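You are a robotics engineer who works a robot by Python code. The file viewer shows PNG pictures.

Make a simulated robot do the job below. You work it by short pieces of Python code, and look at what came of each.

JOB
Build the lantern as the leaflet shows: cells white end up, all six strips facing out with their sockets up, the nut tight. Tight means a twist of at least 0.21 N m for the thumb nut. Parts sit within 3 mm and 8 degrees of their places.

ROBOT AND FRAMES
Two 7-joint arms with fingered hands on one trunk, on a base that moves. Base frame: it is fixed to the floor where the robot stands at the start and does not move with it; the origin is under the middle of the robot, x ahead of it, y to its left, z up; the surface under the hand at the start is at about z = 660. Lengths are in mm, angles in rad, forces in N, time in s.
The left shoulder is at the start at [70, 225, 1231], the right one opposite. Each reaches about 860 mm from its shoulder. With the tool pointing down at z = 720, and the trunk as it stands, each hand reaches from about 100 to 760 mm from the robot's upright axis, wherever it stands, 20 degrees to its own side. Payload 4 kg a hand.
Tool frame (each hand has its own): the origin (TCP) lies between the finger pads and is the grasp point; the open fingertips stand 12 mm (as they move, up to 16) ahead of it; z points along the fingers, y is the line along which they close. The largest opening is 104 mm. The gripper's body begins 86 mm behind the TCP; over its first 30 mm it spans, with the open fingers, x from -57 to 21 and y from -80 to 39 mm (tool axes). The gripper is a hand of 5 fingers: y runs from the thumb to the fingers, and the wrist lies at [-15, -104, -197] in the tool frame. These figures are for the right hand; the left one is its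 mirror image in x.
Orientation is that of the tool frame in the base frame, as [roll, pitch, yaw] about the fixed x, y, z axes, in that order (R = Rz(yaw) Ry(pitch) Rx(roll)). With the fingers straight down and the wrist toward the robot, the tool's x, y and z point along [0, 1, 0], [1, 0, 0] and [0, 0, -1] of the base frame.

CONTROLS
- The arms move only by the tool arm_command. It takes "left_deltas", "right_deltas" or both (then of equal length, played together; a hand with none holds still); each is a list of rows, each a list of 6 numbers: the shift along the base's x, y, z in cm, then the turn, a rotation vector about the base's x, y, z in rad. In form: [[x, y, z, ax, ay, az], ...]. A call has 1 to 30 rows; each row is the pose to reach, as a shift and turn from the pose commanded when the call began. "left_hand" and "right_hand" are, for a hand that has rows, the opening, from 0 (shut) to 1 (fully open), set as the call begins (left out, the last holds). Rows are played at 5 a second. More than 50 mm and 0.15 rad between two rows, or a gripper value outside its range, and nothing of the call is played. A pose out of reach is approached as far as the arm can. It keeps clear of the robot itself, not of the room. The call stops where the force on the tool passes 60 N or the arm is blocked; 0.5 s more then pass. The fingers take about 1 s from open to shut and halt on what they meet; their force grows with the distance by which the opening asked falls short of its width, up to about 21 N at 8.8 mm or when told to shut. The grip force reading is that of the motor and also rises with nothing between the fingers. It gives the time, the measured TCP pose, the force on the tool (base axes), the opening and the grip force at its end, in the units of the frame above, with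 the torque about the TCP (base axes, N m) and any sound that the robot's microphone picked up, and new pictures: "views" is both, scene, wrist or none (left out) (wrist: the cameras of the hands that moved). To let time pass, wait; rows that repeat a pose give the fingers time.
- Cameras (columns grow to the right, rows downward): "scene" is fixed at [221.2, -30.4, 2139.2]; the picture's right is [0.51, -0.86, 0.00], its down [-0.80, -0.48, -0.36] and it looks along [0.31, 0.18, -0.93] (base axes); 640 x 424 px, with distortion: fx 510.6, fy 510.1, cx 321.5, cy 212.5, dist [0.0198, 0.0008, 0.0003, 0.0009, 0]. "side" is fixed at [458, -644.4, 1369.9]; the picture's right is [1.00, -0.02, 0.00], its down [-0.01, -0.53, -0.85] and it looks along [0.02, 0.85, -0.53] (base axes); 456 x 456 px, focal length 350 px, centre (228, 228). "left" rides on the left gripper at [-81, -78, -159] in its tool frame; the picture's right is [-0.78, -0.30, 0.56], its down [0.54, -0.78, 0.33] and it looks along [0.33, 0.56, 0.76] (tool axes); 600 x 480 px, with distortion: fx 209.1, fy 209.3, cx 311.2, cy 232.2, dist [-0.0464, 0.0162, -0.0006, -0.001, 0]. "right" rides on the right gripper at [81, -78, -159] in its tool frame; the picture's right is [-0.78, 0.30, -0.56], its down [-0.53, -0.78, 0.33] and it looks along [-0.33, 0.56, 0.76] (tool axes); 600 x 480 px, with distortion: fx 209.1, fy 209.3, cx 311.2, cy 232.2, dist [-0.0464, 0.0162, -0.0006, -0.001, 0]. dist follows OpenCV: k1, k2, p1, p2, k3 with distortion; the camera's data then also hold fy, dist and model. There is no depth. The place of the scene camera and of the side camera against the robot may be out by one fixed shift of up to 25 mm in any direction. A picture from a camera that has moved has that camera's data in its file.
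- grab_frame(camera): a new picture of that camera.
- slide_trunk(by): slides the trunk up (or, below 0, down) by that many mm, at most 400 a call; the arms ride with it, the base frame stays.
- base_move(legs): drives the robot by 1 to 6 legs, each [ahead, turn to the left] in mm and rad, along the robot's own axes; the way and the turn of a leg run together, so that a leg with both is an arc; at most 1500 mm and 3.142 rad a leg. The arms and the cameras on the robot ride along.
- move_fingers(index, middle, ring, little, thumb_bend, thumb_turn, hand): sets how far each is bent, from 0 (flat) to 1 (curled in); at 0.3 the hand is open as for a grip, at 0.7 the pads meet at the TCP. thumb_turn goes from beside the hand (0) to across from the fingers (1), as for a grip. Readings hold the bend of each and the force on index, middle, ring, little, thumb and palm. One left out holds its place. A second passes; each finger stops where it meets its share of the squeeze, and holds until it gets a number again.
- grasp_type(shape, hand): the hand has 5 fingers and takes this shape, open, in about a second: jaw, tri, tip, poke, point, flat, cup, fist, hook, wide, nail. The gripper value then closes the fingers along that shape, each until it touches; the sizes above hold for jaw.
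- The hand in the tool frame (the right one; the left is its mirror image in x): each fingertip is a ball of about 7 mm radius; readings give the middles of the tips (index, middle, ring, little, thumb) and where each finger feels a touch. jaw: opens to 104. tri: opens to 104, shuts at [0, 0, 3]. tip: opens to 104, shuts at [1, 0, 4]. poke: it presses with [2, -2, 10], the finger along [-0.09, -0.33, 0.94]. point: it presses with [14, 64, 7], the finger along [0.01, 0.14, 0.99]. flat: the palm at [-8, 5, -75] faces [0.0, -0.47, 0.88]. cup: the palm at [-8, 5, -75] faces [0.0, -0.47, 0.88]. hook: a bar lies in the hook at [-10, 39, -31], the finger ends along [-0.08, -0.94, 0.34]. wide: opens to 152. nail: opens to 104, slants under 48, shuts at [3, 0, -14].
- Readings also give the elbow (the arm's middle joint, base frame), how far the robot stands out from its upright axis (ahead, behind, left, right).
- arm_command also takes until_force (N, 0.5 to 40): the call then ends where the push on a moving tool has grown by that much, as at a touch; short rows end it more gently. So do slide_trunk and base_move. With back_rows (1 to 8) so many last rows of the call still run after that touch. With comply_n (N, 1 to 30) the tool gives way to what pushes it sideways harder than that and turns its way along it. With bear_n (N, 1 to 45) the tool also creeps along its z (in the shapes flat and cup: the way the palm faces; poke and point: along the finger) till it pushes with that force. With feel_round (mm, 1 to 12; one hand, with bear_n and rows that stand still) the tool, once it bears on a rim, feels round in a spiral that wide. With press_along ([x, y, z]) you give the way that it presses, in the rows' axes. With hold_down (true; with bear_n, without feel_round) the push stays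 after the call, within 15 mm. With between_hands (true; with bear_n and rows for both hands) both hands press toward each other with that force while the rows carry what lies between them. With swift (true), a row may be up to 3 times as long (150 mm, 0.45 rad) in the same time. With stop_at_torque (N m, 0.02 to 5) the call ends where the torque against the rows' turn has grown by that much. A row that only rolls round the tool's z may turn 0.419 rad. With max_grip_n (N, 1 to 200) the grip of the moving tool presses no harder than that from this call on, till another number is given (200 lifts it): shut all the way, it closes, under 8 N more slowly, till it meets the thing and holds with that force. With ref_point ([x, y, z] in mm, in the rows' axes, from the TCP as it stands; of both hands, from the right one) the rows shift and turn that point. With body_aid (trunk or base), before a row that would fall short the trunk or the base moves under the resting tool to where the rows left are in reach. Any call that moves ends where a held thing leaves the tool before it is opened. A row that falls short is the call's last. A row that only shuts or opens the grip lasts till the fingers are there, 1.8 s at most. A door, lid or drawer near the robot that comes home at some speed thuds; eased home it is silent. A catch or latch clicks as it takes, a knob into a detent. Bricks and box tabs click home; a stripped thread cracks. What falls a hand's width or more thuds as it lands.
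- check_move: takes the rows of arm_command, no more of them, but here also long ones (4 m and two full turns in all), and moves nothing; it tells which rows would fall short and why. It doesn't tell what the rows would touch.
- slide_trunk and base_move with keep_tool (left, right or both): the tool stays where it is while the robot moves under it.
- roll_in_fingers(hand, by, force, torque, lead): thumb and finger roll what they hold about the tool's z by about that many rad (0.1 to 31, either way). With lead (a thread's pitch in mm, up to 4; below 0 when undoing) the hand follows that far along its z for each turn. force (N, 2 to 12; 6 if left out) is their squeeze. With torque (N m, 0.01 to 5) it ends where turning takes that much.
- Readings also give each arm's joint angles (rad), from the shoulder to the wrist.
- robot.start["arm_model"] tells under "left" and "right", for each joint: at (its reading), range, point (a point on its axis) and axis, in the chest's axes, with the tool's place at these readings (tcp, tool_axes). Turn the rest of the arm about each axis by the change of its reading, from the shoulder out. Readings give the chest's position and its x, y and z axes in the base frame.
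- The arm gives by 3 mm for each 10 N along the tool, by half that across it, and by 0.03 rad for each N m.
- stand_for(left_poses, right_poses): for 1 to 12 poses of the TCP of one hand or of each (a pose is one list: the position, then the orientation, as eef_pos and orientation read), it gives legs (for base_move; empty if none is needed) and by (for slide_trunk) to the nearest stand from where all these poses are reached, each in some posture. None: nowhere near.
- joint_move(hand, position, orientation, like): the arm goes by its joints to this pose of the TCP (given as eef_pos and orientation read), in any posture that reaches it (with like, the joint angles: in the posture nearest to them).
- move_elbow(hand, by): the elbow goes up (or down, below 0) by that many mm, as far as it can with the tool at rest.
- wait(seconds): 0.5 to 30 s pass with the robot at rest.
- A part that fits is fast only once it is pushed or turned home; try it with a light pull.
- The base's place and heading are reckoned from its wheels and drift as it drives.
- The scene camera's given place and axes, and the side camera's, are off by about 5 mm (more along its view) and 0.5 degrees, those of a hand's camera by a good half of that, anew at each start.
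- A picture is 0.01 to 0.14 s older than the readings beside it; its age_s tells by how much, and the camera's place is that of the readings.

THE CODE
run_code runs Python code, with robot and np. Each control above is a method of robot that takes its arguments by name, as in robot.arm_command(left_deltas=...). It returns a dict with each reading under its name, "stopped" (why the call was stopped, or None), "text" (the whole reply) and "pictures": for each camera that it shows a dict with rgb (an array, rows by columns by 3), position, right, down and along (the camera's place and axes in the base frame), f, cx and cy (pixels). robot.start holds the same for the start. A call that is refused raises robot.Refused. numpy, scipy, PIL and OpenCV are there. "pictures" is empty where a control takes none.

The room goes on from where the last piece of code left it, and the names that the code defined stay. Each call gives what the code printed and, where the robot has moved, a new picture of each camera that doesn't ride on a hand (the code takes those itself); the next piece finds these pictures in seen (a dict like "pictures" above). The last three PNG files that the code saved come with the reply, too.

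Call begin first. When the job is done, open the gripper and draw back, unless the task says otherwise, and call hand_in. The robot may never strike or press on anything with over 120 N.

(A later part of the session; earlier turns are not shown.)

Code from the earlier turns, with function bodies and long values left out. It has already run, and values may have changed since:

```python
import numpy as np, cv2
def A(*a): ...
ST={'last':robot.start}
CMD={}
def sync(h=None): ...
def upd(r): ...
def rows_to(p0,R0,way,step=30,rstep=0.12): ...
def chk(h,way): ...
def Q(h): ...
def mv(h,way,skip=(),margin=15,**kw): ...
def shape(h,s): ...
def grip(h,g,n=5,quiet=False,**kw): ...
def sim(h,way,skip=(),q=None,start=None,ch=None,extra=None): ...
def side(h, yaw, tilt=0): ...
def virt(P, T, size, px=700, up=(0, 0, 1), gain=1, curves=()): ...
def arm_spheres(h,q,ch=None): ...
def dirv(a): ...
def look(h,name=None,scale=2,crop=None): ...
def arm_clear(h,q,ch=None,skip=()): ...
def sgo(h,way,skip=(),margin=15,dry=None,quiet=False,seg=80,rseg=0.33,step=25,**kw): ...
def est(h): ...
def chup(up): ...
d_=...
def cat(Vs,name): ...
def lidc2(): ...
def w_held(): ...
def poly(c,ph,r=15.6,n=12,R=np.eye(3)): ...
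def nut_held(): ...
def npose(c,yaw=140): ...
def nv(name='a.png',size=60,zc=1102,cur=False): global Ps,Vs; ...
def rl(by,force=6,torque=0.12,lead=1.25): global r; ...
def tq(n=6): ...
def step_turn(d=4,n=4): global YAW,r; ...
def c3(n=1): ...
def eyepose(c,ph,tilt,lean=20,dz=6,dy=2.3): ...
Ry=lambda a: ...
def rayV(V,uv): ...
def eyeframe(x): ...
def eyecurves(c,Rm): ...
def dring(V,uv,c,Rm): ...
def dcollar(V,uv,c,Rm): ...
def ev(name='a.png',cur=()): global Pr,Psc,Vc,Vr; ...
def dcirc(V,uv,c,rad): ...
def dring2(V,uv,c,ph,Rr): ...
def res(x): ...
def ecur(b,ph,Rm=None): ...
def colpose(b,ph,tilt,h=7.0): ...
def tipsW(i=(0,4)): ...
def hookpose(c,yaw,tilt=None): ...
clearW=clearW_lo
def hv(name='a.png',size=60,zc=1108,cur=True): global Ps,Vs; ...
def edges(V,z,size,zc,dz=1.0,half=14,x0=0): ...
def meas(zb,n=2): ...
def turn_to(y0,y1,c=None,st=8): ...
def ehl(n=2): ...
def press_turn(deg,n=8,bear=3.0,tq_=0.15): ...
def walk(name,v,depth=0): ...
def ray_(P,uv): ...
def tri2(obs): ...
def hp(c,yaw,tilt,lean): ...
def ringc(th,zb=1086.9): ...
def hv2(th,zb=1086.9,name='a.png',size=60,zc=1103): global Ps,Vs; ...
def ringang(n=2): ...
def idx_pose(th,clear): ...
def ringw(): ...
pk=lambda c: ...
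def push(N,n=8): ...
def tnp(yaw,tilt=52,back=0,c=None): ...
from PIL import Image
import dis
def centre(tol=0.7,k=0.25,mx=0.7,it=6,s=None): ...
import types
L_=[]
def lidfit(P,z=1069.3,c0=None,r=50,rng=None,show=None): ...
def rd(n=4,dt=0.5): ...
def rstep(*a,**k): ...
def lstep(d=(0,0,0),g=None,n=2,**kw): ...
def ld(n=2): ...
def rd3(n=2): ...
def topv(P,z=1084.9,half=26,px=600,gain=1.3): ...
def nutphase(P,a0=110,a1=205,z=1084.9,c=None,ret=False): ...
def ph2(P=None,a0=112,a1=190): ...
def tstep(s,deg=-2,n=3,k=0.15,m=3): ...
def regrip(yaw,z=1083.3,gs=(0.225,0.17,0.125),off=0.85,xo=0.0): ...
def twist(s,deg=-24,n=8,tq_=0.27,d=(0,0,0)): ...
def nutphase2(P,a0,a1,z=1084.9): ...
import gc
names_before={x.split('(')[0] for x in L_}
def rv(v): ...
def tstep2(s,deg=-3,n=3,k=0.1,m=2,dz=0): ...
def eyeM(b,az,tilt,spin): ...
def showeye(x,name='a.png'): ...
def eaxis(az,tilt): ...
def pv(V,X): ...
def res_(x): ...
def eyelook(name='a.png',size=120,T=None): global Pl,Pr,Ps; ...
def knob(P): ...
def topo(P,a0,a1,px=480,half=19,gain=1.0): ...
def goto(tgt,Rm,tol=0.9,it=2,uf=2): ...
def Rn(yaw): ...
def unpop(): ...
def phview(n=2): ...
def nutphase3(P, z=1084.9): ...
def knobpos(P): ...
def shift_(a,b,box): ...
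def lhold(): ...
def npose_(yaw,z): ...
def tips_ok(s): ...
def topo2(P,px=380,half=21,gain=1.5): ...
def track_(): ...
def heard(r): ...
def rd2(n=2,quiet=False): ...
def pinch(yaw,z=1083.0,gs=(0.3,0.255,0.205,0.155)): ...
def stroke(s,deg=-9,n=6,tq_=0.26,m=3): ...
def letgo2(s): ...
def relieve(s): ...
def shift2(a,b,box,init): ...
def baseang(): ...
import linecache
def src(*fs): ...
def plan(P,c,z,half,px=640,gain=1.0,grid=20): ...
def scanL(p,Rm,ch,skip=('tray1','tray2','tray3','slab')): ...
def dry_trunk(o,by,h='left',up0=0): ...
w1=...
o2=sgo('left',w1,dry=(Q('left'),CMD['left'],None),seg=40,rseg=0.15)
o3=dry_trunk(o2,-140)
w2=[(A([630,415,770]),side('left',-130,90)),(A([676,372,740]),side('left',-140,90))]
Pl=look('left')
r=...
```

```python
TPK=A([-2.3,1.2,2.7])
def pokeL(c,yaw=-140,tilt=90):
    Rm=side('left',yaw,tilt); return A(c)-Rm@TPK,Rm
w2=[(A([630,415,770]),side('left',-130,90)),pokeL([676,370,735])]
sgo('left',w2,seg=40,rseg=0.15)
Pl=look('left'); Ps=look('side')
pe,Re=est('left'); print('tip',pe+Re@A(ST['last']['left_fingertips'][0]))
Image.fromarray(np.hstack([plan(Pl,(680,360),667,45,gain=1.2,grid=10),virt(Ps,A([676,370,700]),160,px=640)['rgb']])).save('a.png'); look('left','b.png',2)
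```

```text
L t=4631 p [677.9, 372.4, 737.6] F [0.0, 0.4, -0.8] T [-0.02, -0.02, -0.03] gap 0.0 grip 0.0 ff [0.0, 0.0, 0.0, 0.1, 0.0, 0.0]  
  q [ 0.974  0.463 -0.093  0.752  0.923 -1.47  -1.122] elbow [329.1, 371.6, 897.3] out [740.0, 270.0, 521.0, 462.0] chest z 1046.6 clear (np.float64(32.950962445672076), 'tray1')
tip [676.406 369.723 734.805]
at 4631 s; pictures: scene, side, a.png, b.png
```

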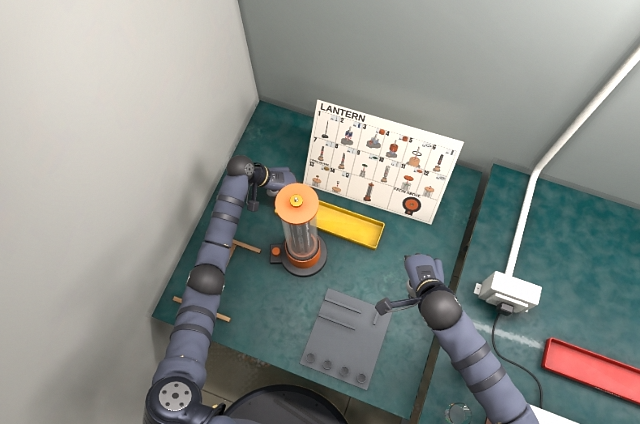

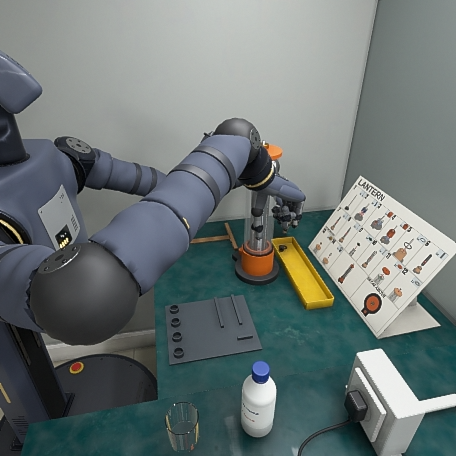

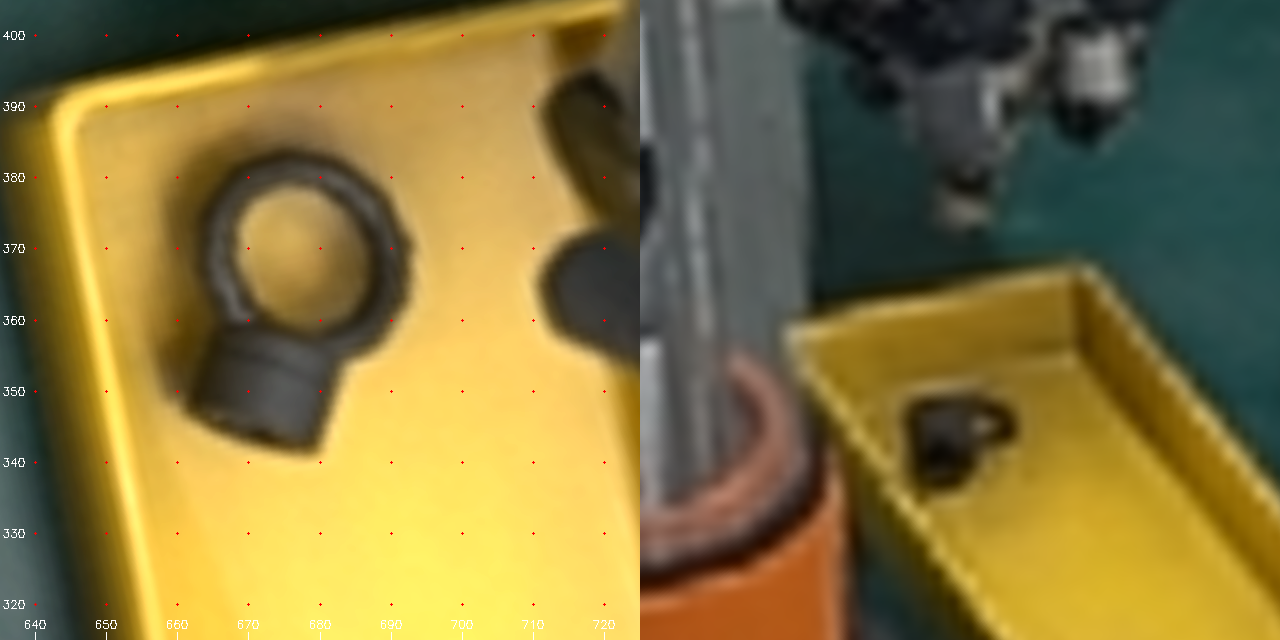

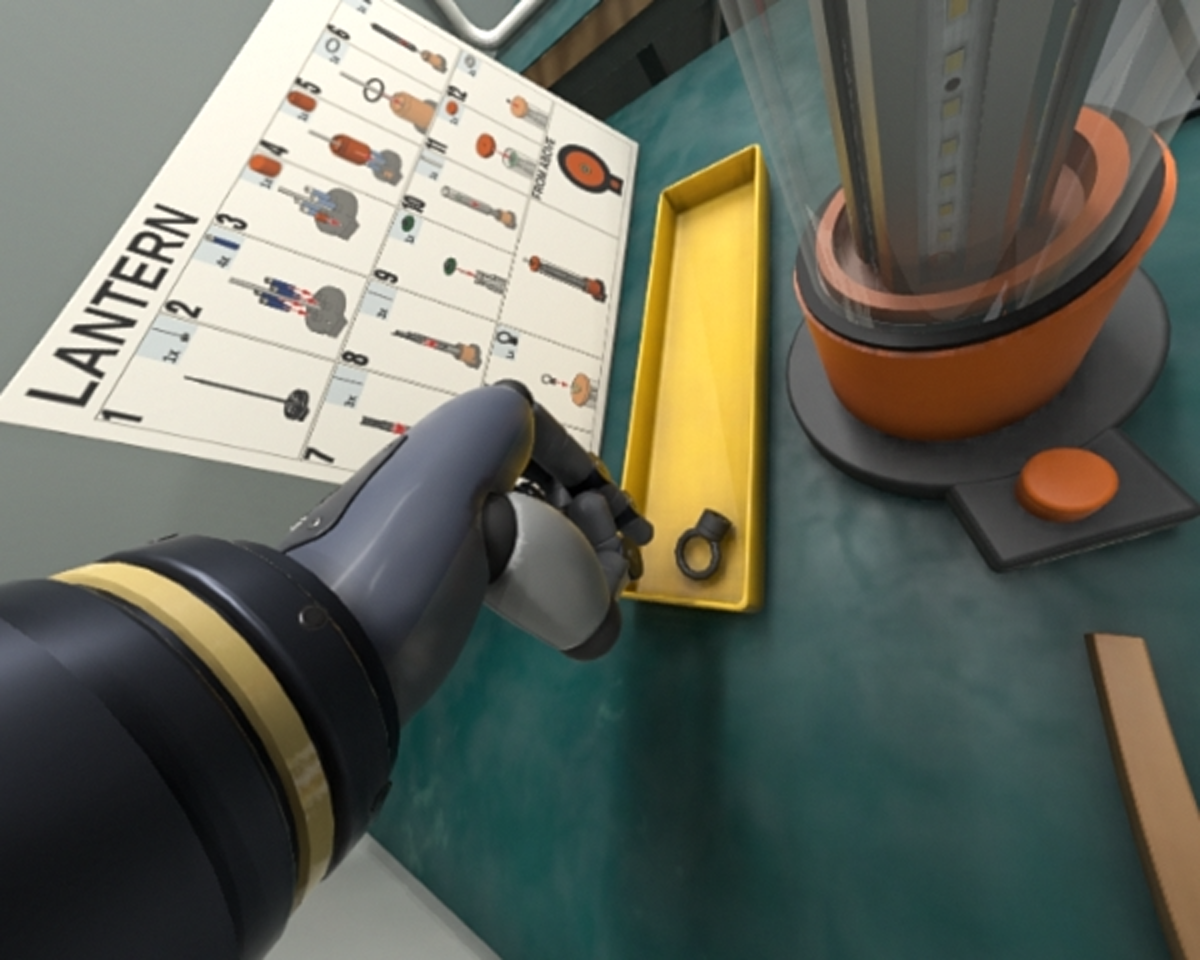

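```python
TR=('tray1','tray2','tray3','slab','table')
def ltip(i=0):
    pe,Re=est('left'); return pe+Re@A(ST['last']['left_fingertips'][i])
def lgo(c,uf=1.5,step=3.0,i=0,it=1):
    for k in range(it):
        d=A(c)-ltip(i); n=min(30,max(2,int(np.ceil(np.linalg.norm(d)/step))))
        rows=[[float(x) for x in [*(d*(j+1)/n/10),0,0,0]] for j in range(n)]
        if n<30: rows.append(rows[-1])
        r=robot.arm_command(left_deltas=rows,until_force=uf); upd(r); heard(r)
        print('tip',ltip(i).round(1),'F',r['left_ft_force'],'ff',r['left_finger forces'],r['stopped'] or '')
        if r['stopped']: break
    sync('left'); return r
r=lgo([677.5,369,700]); r=lgo([677.5,369,686])
Pl=look('left'); Ps=look('side')
cat([virt(Pl,A([677,369,680]),90,px=640,gain=1.3),virt(Ps,A([677,369,690]),130,px=640,gain=1.2)],'a.png')
```

```text
tip [677.  368.7 698.9] F [0.3, 0.0, 0.2] ff [0.0, 0.1, 0.0, 0.0, 0.1, 0.1] 
tip [678.  368.6 687.1] F [-0.4, 0.5, 0.1] ff [0.1, 0.0, 0.1, 0.0, 0.0, 0.0]
at 4635 s; pictures: scene, side, a.png
```

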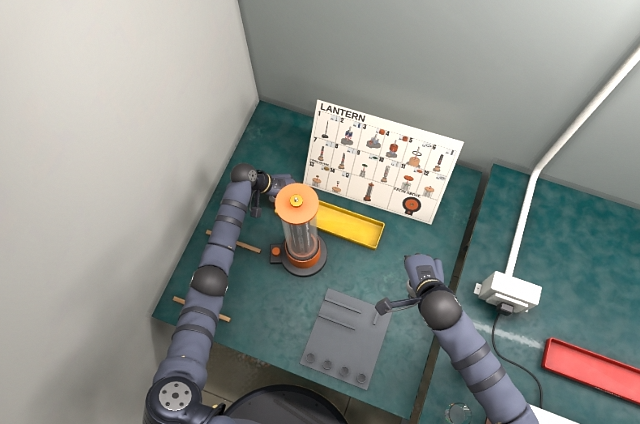

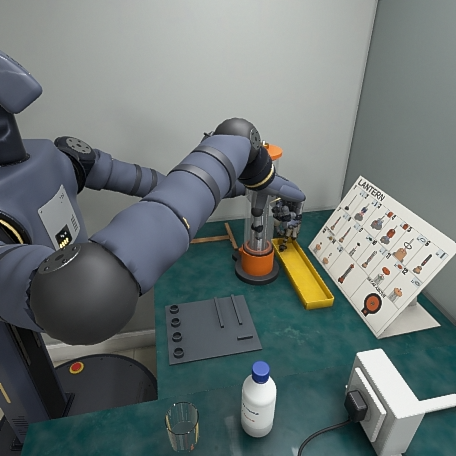

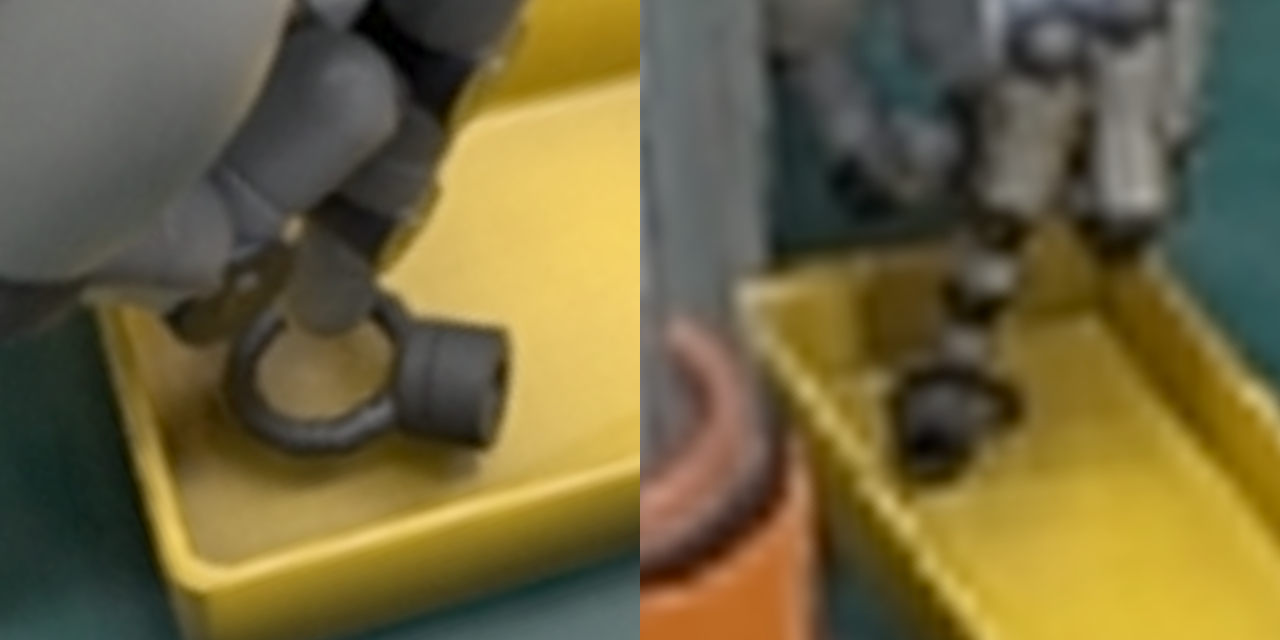

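```python
r=lgo([677.3,369,667],uf=1.2,step=1.5)
Pl=look('left'); Ps=look('side')
cat([virt(Pl,A([677,369,672]),80,px=640,gain=1.4),virt(Ps,A([677,369,690]),130,px=640,gain=1.2)],'a.png')
```

```text
tip [675.9 369.2 672. ] F [-0.3, -0.4, 0.2] ff [0.2, 0.0, 0.0, 0.0, 0.0, 0.0] stopped in row 12 (left hand): the force on the tool changed by as much as was asked; the commanded pose now lies on the row's line, as far along as the tool got
at 4638 s; pictures: scene, side, a.png
```

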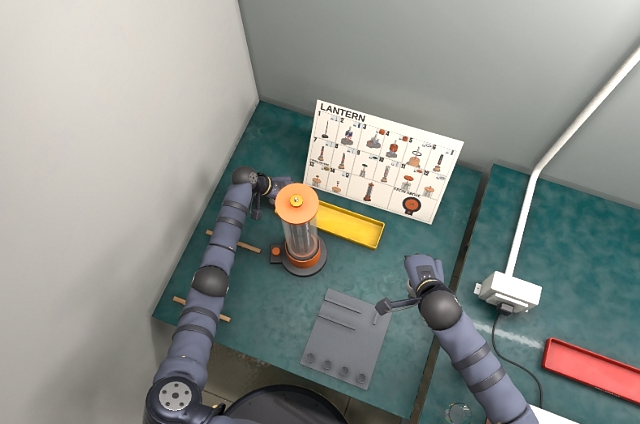

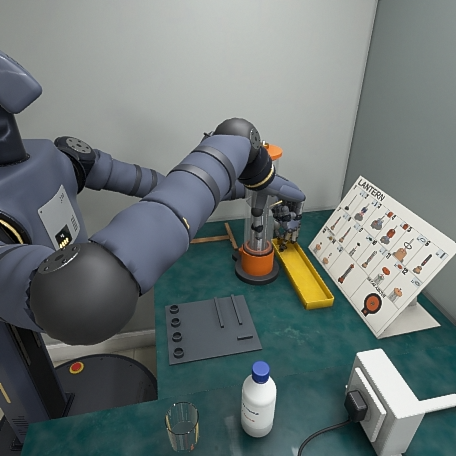

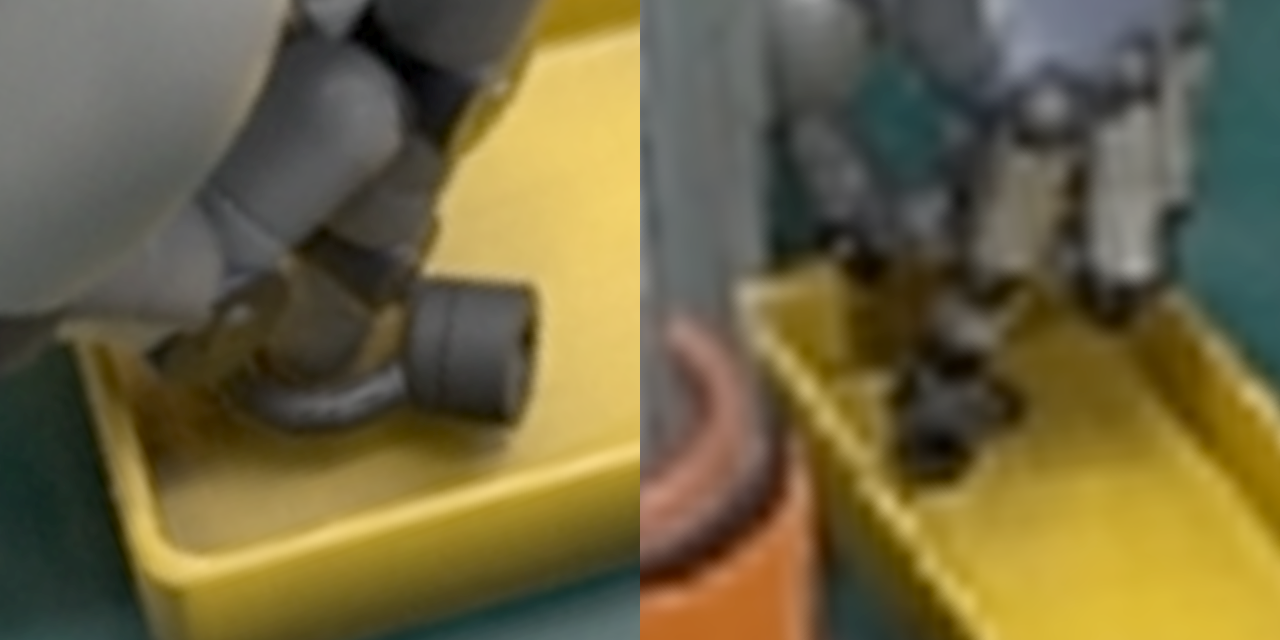

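```python
def tractrix(path,az=74,L=22):
    p=np.array(path[0],float); c=p-L*dirv(az)[:2]
    for w in path[1:]:
        for t in np.linspace(0,1,60):
            q=p+(np.array(w)-p)*t; c=q+(c-q)/np.linalg.norm(c-q)*L
        p=np.array(w,float); print('  ring',p,'collar',c.round(),'az %.0f'%np.degrees(np.arctan2(*(p-c)[::-1])))
for path in ([(677,369),(697,361),(703,345),(700,330),(694,320)],[(677,369),(694,356),(701,340),(699,322)]):
    print(path); tractrix(path)
for c in ([697,322,672],[686,338,672]):
    for yaw in (-140,-148,-155):
        for up in (0,-50):
            print(c,yaw,up,scanL(*pokeL(c,yaw),chup(up)))
```

```text
[(677, 369), (697, 361), (703, 345), (700, 330), (694, 320)]
  ring [697. 361.] collar [677. 352.] az 23
  ring [703. 345.] collar [682. 352.] az -18
  ring [700. 330.] collar [687. 348.] az -53
  ring [694. 320.] collar [689. 342.] az -78
[(677, 369), (694, 356), (701, 340), (699, 322)]
  ring [694. 356.] collar [673. 348.] az 21
  ring [701. 340.] collar [680. 347.] az -20
  ring [699. 322.] collar [687. 341.] az -58
[697, 322, 672] -140 0 (12, (12, 'lid'), np.float64(0.61), array([ 1.09,  0.51, -0.84,  0.54,  1.54, -1.11, -1.13]))
[697, 322, 672] -140 -50 (12, (12, 'lid'), np.float64(0.76), array([ 1.11,  0.57, -0.8 ,  0.7 ,  1.47, -1.19, -1.  ]))
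[697, 322, 672] -148 0 (28, (28, 'lid'), np.float64(0.2), array([ 1.23,  0.35, -0.63,  0.13,  1.39, -1.22, -1.48]))
[697, 322, 672] -148 -50 (28, (28, 'lid'), np.float64(0.57), array([ 1.15,  0.47, -0.64,  0.51,  1.37, -1.31, -1.24]))
[697, 322, 672] -155 0 None
[697, 322, 672] -155 -50 None
[686, 338, 672] -140 0 (27, (27, 'lid'), np.float64(0.68), array([ 1.06,  0.57, -0.86,  0.61,  1.57, -1.11, -1.12]))
[686, 338, 672] -140 -50 (27, (27, 'lid'), np.float64(0.81), array([ 1.09,  0.62, -0.8 ,  0.75,  1.5 , -1.2 , -1.  ]))
[686, 338, 672] -148 0 (43, (43, 'lid'), np.float64(0.43), array([ 1.12,  0.45, -0.63,  0.37,  1.4 , -1.25, -1.38]))
[686, 338, 672] -148 -50 (43, (43, 'lid'), np.float64(0.65), array([ 1.12,  0.52, -0.63,  0.58,  1.39, -1.33, -1.22]))
[686, 338, 672] -155 0 None
[686, 338, 672] -155 -50 (56, (56, 'lid'), np.float64(0.4), array([ 1.28,  0.49, -1.06,  0.34,  1.79, -1.32, -1.45]))
at 4638 s; pictures: none, as the robot has not moved
```

```python
r=lgo(ltip()+[0.8,0,8],uf=3)
r=robot.slide_trunk(by=-50,keep_tool='left'); upd(r); print(r['stopped'],ltip().round(1),np.round(arm_clear('left',Q('left')))); sync('left'); sync('right')
c_=A([677.3,369,681]); print(sim('left',[pokeL(c_,-147)],TR))
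mv('left',[pokeL(c_,-147)],skip=TR,margin=5)
r=lgo([677.3,369,678],uf=1.5); r=lgo([677.3,369,672.6],uf=1.2,step=1.5)
Pl=look('left'); cat([virt(Pl,A([677,369,672]),80,px=640,gain=1.4)],'a.png')
```

```text
tip [676.9 369.3 680.2] F [-0.7, -0.4, -0.3] ff [0.0, 0.0, 0.1, 0.0, 0.0, 0.1] 
None [676.3 369.4 680.6] [ 86. 246.]
((8.5, 'slab'), 0.0001, array([ 1.072,  0.447, -0.123,  0.561,  0.942, -1.483, -1.309]))
Traceback (most recent call last):
  File "code756", line 4, in <module>
    mv('left',[pokeL(c_,-147)],skip=TR,margin=5)
    ~~^^^^^^^^^^^^^^^^^^^^^^^^^^^^^^^^^^^^^^^^^^
TypeError: 'list' object is not callable
at 4641 s; pictures: scene, side
```

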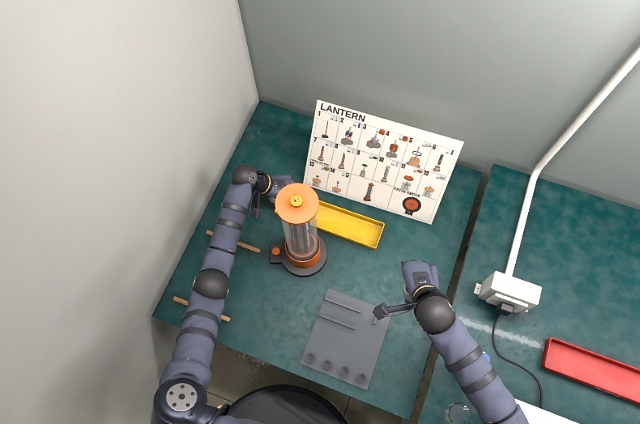

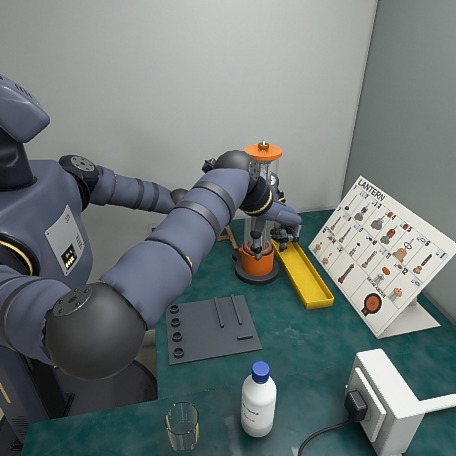

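```python
c=[o for o in gc.get_objects() if isinstance(o,types.FunctionType) and o.__name__=='path']; print(c)
print([x for x in L_ if x.split('(')[0] in ('path','rows_to','brief','el','precise','upd','sync','pose','chk','grab')])
print('lost:',[n for n in names_before if not isinstance(globals().get(n),types.FunctionType)])
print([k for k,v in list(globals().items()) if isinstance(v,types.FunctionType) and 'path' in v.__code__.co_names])
def sdis(f): print(f.__name__,' '.join(f"{i.opname.replace('LOAD_','')}:{i.argrepr}" if i.argrepr else i.opname for i in dis.get_instructions(f)))
sdis(mv); sdis(grip); sdis(chk); sdis(rows_to); sdis(sync)
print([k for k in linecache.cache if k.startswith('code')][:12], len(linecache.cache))
```

```text
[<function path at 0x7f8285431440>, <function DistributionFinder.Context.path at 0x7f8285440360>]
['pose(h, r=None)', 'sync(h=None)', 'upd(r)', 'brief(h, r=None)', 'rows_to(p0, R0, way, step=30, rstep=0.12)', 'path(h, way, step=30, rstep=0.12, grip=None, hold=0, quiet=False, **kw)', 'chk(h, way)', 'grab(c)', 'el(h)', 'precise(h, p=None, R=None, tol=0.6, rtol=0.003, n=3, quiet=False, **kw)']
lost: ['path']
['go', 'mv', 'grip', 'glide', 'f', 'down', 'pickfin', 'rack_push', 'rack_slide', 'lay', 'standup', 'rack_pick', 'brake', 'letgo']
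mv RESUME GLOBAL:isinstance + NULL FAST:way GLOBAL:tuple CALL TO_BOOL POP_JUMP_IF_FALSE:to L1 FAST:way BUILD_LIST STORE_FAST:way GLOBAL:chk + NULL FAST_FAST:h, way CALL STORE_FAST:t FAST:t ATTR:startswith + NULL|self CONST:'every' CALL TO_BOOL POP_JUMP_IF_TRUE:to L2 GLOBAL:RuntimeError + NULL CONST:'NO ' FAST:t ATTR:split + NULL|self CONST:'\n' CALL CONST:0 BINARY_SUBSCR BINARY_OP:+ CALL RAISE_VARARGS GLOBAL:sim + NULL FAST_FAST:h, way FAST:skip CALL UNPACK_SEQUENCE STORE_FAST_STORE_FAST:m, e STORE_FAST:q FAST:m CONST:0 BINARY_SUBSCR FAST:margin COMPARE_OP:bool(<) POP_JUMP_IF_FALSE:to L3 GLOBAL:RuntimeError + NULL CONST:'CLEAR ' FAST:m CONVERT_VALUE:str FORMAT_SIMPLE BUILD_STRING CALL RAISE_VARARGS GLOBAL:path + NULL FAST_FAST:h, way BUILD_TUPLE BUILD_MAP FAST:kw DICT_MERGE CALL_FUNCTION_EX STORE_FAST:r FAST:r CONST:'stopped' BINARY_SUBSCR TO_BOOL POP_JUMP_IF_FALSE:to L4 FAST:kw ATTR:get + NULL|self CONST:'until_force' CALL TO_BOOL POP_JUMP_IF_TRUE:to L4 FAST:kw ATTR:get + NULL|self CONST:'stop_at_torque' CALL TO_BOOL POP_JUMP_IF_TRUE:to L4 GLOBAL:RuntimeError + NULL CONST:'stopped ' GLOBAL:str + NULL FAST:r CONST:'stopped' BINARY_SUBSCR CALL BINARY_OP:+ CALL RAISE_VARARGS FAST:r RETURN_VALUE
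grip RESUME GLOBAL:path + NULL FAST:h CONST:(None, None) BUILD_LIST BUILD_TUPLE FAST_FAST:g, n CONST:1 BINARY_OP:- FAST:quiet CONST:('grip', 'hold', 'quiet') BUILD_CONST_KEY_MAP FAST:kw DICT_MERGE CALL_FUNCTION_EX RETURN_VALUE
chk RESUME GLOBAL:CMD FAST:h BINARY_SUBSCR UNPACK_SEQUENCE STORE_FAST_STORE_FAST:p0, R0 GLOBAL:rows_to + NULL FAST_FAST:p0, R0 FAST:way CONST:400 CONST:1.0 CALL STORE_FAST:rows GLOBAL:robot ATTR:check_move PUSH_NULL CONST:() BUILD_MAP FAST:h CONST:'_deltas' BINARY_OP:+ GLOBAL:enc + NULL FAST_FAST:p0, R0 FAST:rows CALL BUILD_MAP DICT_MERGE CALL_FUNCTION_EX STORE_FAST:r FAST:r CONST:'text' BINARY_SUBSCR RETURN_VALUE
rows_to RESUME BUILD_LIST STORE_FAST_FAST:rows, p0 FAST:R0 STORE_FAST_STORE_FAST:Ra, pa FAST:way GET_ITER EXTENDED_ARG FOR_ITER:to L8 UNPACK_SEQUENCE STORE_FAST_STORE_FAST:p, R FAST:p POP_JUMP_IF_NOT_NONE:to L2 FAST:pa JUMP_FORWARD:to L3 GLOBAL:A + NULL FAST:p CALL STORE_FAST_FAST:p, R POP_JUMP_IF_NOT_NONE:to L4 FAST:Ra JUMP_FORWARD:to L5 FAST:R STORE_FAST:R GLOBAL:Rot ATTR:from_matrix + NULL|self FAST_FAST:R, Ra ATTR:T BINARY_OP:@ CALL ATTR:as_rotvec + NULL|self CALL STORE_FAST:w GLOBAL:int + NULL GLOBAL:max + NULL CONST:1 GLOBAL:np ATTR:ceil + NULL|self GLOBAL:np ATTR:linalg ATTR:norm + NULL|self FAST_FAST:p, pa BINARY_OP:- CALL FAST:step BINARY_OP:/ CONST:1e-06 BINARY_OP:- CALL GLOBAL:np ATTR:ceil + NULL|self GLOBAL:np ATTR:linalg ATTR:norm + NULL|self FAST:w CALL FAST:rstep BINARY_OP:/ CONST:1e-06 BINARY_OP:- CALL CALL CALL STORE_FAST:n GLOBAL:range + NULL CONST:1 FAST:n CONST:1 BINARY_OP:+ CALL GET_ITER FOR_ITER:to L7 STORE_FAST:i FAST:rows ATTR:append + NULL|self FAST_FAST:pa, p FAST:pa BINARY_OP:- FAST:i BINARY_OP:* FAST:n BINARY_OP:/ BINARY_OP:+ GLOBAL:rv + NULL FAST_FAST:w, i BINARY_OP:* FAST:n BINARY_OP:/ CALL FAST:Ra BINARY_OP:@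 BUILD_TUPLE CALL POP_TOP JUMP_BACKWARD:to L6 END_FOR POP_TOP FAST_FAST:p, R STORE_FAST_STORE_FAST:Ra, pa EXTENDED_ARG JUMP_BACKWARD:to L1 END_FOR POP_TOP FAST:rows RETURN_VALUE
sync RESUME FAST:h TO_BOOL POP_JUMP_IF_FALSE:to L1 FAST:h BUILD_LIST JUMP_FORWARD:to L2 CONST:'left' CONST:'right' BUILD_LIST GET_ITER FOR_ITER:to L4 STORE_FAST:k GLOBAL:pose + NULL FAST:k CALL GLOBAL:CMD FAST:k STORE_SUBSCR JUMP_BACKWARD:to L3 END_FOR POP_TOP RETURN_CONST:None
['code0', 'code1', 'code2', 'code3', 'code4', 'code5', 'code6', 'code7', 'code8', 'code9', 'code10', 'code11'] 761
at 4641 s; pictures: none, as the robot has not moved
```

```python
import ast
def finddef(name):
    out=[]
    for k in sorted([k for k in linecache.cache if k.startswith('code') and k[4:].isdigit()],key=lambda k:int(k[4:])):
        txt=''.join(l if l.endswith('\n') else l+'\n' for l in linecache.cache[k][2])
        if 'def '+name+'(' in txt or (name+'=lambda') in txt:
            try: tr=ast.parse(txt)
            except Exception: continue
            for n in tr.body:
                if isinstance(n,ast.FunctionDef) and n.name==name: out.append((k,ast.get_source_segment(txt,n)))
    return out
d_=finddef('path'); print([k for k,_ in d_]); print(d_[-1][1]); exec(d_[-1][1],globals())
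print(finddef('rv')[0])
BAK={k:v for k,v in globals().items() if isinstance(v,types.FunctionType)}
def restore():
    for k,v in BAK.items():
        if not isinstance(globals().get(k),types.FunctionType): globals()[k]=v; print('restored',k)
```

```text
[]
Traceback (most recent call last):
  File "code758", line 12, in <module>
    d_=finddef('path'); print([k for k,_ in d_]); print(d_[-1][1]); exec(d_[-1][1],globals())
                                                        ~~^^^^
IndexError: list index out of range
at 4641 s; pictures: none, as the robot has not moved
```

```python
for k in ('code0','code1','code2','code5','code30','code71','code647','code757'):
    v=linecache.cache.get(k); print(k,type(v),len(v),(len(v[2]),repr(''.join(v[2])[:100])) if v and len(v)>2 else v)
hits=[(k,i,l) for k,v in linecache.cache.items() if k.startswith('code') and len(v)>2 for i,l in enumerate(v[2]) if 'def path' in l or 'def enc' in l or 'def rows_to' in l]
print(hits)
print([(k,globals()[k].__code__.co_filename,globals()[k].__code__.co_firstlineno) for k in ('rows_to','enc','grip','mv','chk','brief','upd','go') if k in globals()])
```

```text
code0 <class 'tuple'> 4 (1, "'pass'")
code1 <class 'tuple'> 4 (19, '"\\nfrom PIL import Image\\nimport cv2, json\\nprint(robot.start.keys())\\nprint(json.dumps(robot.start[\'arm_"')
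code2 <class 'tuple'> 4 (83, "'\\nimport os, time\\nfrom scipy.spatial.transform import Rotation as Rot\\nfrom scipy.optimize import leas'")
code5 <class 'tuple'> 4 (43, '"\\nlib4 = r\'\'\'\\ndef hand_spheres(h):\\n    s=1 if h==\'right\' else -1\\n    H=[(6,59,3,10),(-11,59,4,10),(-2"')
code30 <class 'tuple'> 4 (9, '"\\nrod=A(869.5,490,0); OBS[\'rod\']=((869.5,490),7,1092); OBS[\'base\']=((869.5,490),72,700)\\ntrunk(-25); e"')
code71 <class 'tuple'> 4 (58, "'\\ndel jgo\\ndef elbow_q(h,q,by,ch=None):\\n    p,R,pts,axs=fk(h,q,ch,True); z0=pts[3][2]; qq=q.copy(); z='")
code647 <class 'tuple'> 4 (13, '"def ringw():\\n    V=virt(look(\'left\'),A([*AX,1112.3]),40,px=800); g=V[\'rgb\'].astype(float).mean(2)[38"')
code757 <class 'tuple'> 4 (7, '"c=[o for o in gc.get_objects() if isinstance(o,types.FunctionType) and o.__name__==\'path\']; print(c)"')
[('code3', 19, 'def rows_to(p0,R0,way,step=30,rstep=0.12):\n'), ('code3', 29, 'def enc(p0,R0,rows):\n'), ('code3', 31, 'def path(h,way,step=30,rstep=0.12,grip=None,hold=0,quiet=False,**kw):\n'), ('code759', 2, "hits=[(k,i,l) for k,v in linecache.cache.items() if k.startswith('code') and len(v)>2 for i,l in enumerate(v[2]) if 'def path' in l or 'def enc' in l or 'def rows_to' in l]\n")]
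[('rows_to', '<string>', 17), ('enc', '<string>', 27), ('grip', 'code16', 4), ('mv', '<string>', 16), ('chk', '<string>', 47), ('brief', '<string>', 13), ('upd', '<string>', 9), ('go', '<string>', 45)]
at 4641 s; pictures: none, as the robot has not moved
```

```python
ls=linecache.cache['code3'][2]; j=31
seg=[ls[j]]; j+=1
while ls[j].startswith(' '): seg.append(ls[j]); j+=1
txt=''.join(seg); print(txt); exec(txt,globals())
hits=[(k,l.strip()[:80]) for k,v in linecache.cache.items() if k.startswith('code') and len(v)>2 for l in v[2] if 'def rv' in l or l.startswith('rv=')]; print(hits)
BAK={k:v for k,v in globals().items() if isinstance(v,types.FunctionType)}
def restore():
    for k,v in BAK.items():
        if not isinstance(globals().get(k),types.FunctionType): globals()[k]=v; print('restored',k)
```

```text
[('code2', 'def rv(v): return Rot.from_rotvec(v).as_matrix()'), ('code696', "rv=-0.03*s['R'][:,0]"), ('code698', 'def rv(v): return Rot_.from_rotvec(np.asarray(v,float)).as_matrix()'), ('code760', "hits=[(k,l.strip()[:80]) for k,v in linecache.cache.items() if k.startswith('cod")]
(h, way, step=30, rstep=0.12, grip=None, hold=0, quiet=False, **kw)
at 4641 s; pictures: none, as the robot has not moved
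```

```python
upd(robot.wait(seconds=0.5)); sync('left')
mv('left',[pokeL([677.3,369,681],-147)],skip=TR,margin=5)
r=lgo([677.3,369,678],uf=1.5); r=lgo([677.3,369,672.6],uf=1.2,step=1.5)
Pl=look('left'); cat([virt(Pl,A([677,369,672]),80,px=640,gain=1.4)],'a.png')
```

```text
L t=4642 p [679.8, 371.4, 683.4] F [-1.1, -0.3, 0.1] T [0.01, -0.03, -0.02] gap 0.0 grip 0.1 ff [0.0, 0.1, 0.0, 0.0, 0.0, 0.0]  
tip [677.  368.7 677.5] F [0.0, 0.5, 0.7] ff [0.0, 0.0, 0.0, 0.0, 0.0, 0.0] 
tip [677.2 369.6 673. ] F [0.3, -0.7, 0.3] ff [0.0, 0.1, 0.0, 0.0, 0.0, 0.0]
at 4644 s; pictures: scene, side, a.png
```

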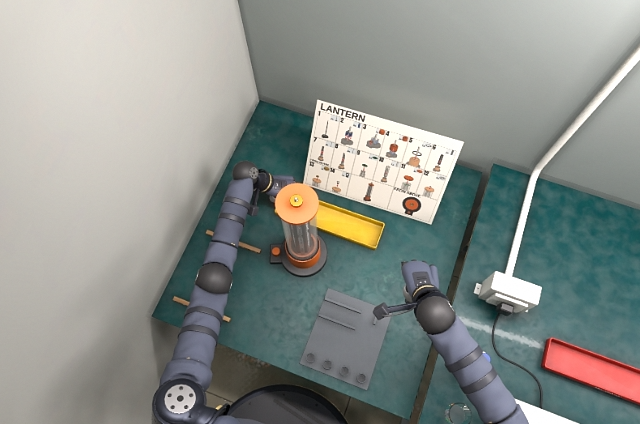

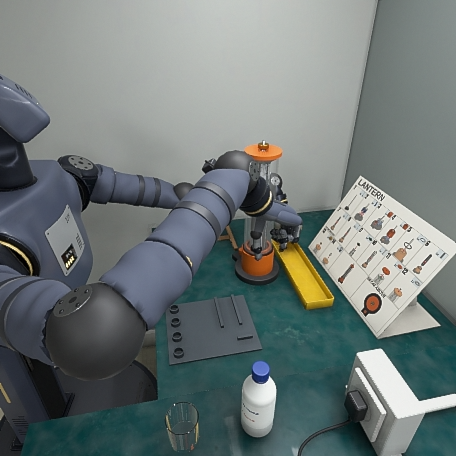

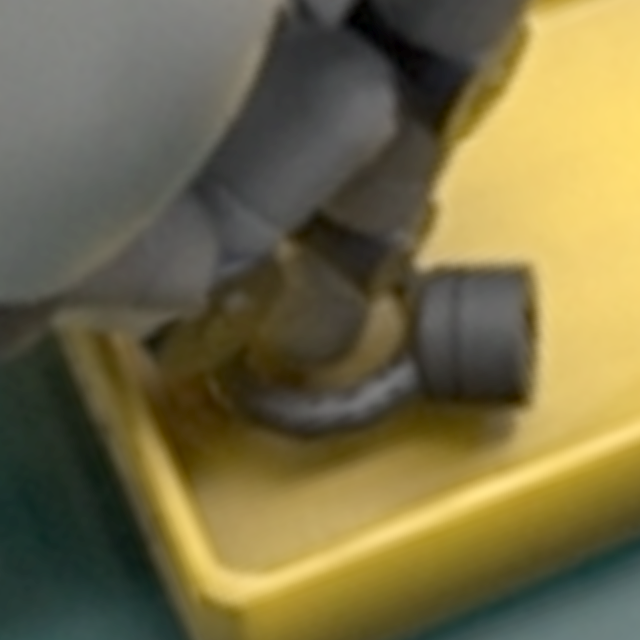

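```python
r=lgo([677.5,369,672.0],uf=1.2,step=1)
r=lgo([697,357,672.0],uf=1.5,step=2.5)
Pl=look('left'); Image.fromarray(np.hstack([plan(Pl,(690,350),667,45,gain=1.4,grid=10),virt(look('side'),A([690,350,690]),130,px=640,gain=1.2)['rgb']])).save('a.png')
```

```text
tip [677.1 371.2 672.5] F [0.7, 0.1, -0.5] ff [0.1, 0.0, 0.1, 0.1, 0.1, 0.0] stopped in row 3 (left hand): the force on the tool changed by as much as was asked; the commanded pose now lies on the row's line, as far along as the tool got
tip [692.5 358.7 672.1] F [0.6, -0.6, 0.5] ff [0.3, 0.1, 0.0, 0.1, 0.0, 0.0] stopped in row 10 (left hand): the force on the tool changed by as much as was asked; the commanded pose now lies on the row's line, as far along as the tool got
at 4648 s; pictures: scene, side, a.png
```

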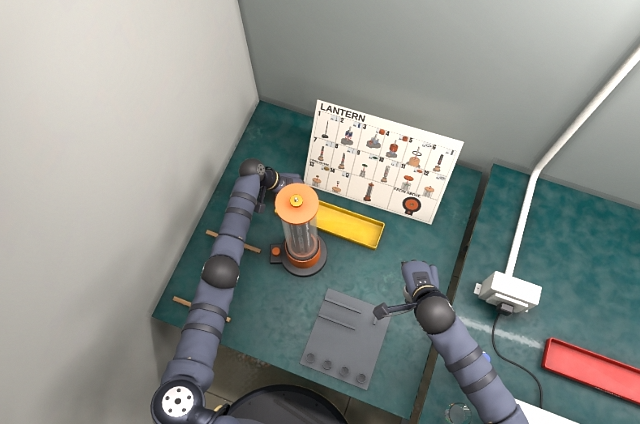

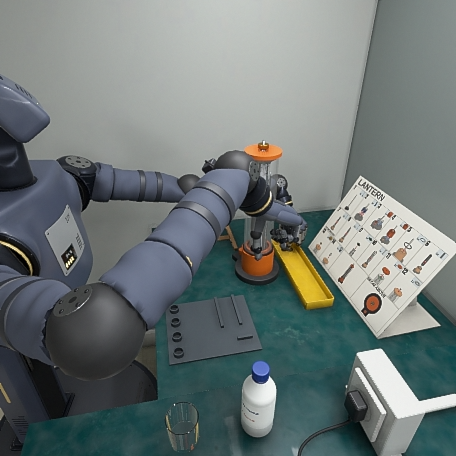

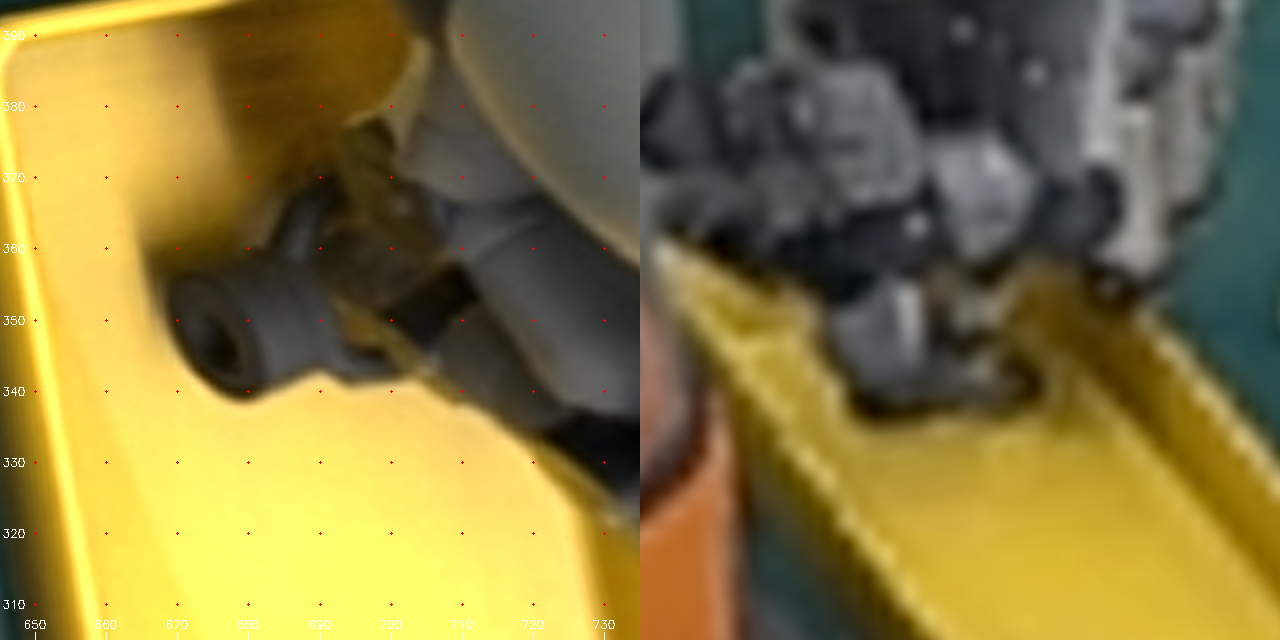

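```python
r=lgo([701,341,672.0],uf=2.5,step=2.5)
r=lgo([699,320,672.0],uf=2.5,step=2.5)
print(arm_clear('left',Q('left')),clearW(arm_spheres('left',Q('left'))[0][arm_spheres('left',Q('left'))[0][:,2]>720],TR))
Pl=look('left'); Image.fromarray(np.hstack([plan(Pl,(690,335),667,45,gain=1.4,grid=10),virt(look('side'),A([690,335,690]),130,px=640,gain=1.2)['rgb']])).save('a.png')
```

```text
tip [696.1 353.2 672.1] F [-0.1, 0.9, 3.4] ff [2.5, 0.0, 0.0, 0.0, 0.0, 0.0] stopped in row 4 (left hand): the force on the tool changed by as much as was asked; the commanded pose now lies on the row's line, as far along as the tool got
tip [698.2 323.2 671.5] F [0.0, 0.0, 4.2] ff [3.3, 0.1, 0.0, 0.1, 0.0, 0.1] stopped in row 14 (left hand): the force on the tool changed by as much as was asked; the commanded pose now lies on the row's line, as far along as the tool got
(np.float64(42.39269589441108), np.float64(245.57749095256895)) (np.float64(27.930853732259806), 'lid')
at 4652 s; pictures: scene, side, a.png
```

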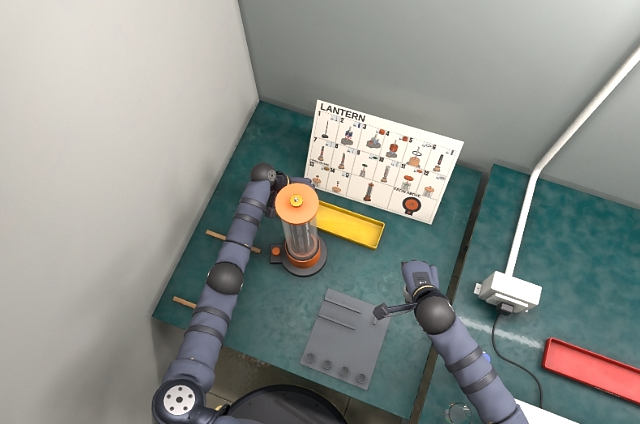

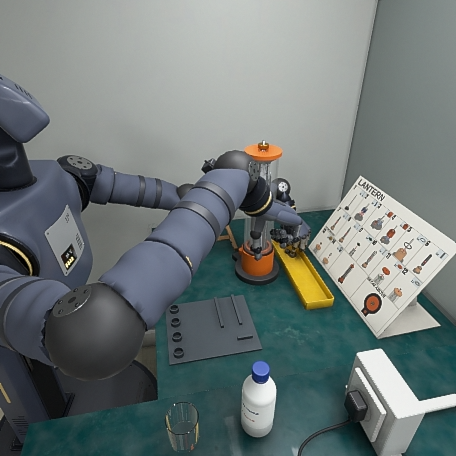

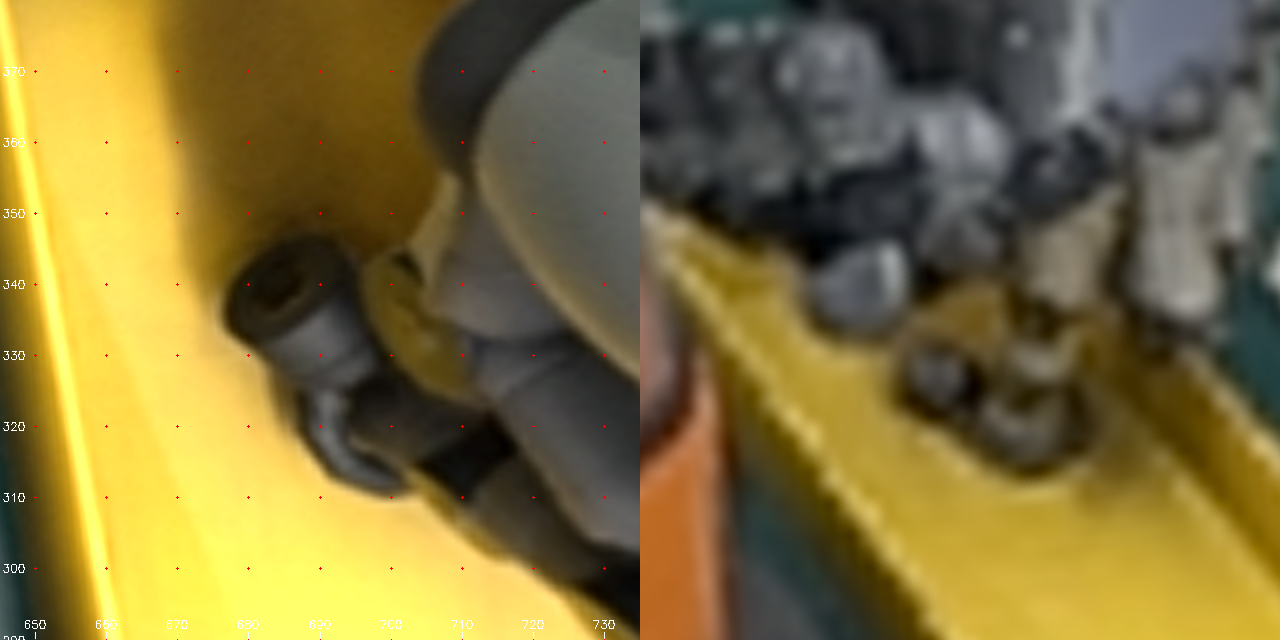

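```python
r=lgo(ltip()+[-0.8,1.2,4],uf=6,step=2)
r=lgo([690,338,725],uf=3,step=6)
r=shape('left','tip'); lstep(g=0.22,n=7,max_grip_n=4); r=robot.wait(seconds=0.5); upd(r); print(r['left_fingertips']); sync('left')
Pl=look('left'); Ps=look('side')
Image.fromarray(np.hstack([plan(Pl,(692,332),668,35,gain=1.3,grid=10),plan(Pl,(692,332),671,35,gain=1.3,grid=10),plan(Ps,(692,332),668,35,gain=1.3,grid=10)])).save('a.png'); print(ltip(0),ltip(4))
```

```text
tip [698.9 323.4 675.1] F [-1.2, -0.4, 0.0] ff [0.1, 0.0, 0.0, 0.0, 0.1, 0.0] 
tip [690.7 338.3 726.6] F [-0.6, 0.6, 0.2] ff [0.1, 0.0, 0.1, 0.1, 0.1, 0.0] 
[[0.3, 19.0, 3.9], [8.9, -4.0, -47.0], [25.1, -6.8, -55.1], [36.3, -8.6, -61.1], [0.1, -19.8, 2.8]]
[702.756 324.612 724.517] [681.545 357.103 725.583]
at 4660 s; pictures: scene, side, a.png
```

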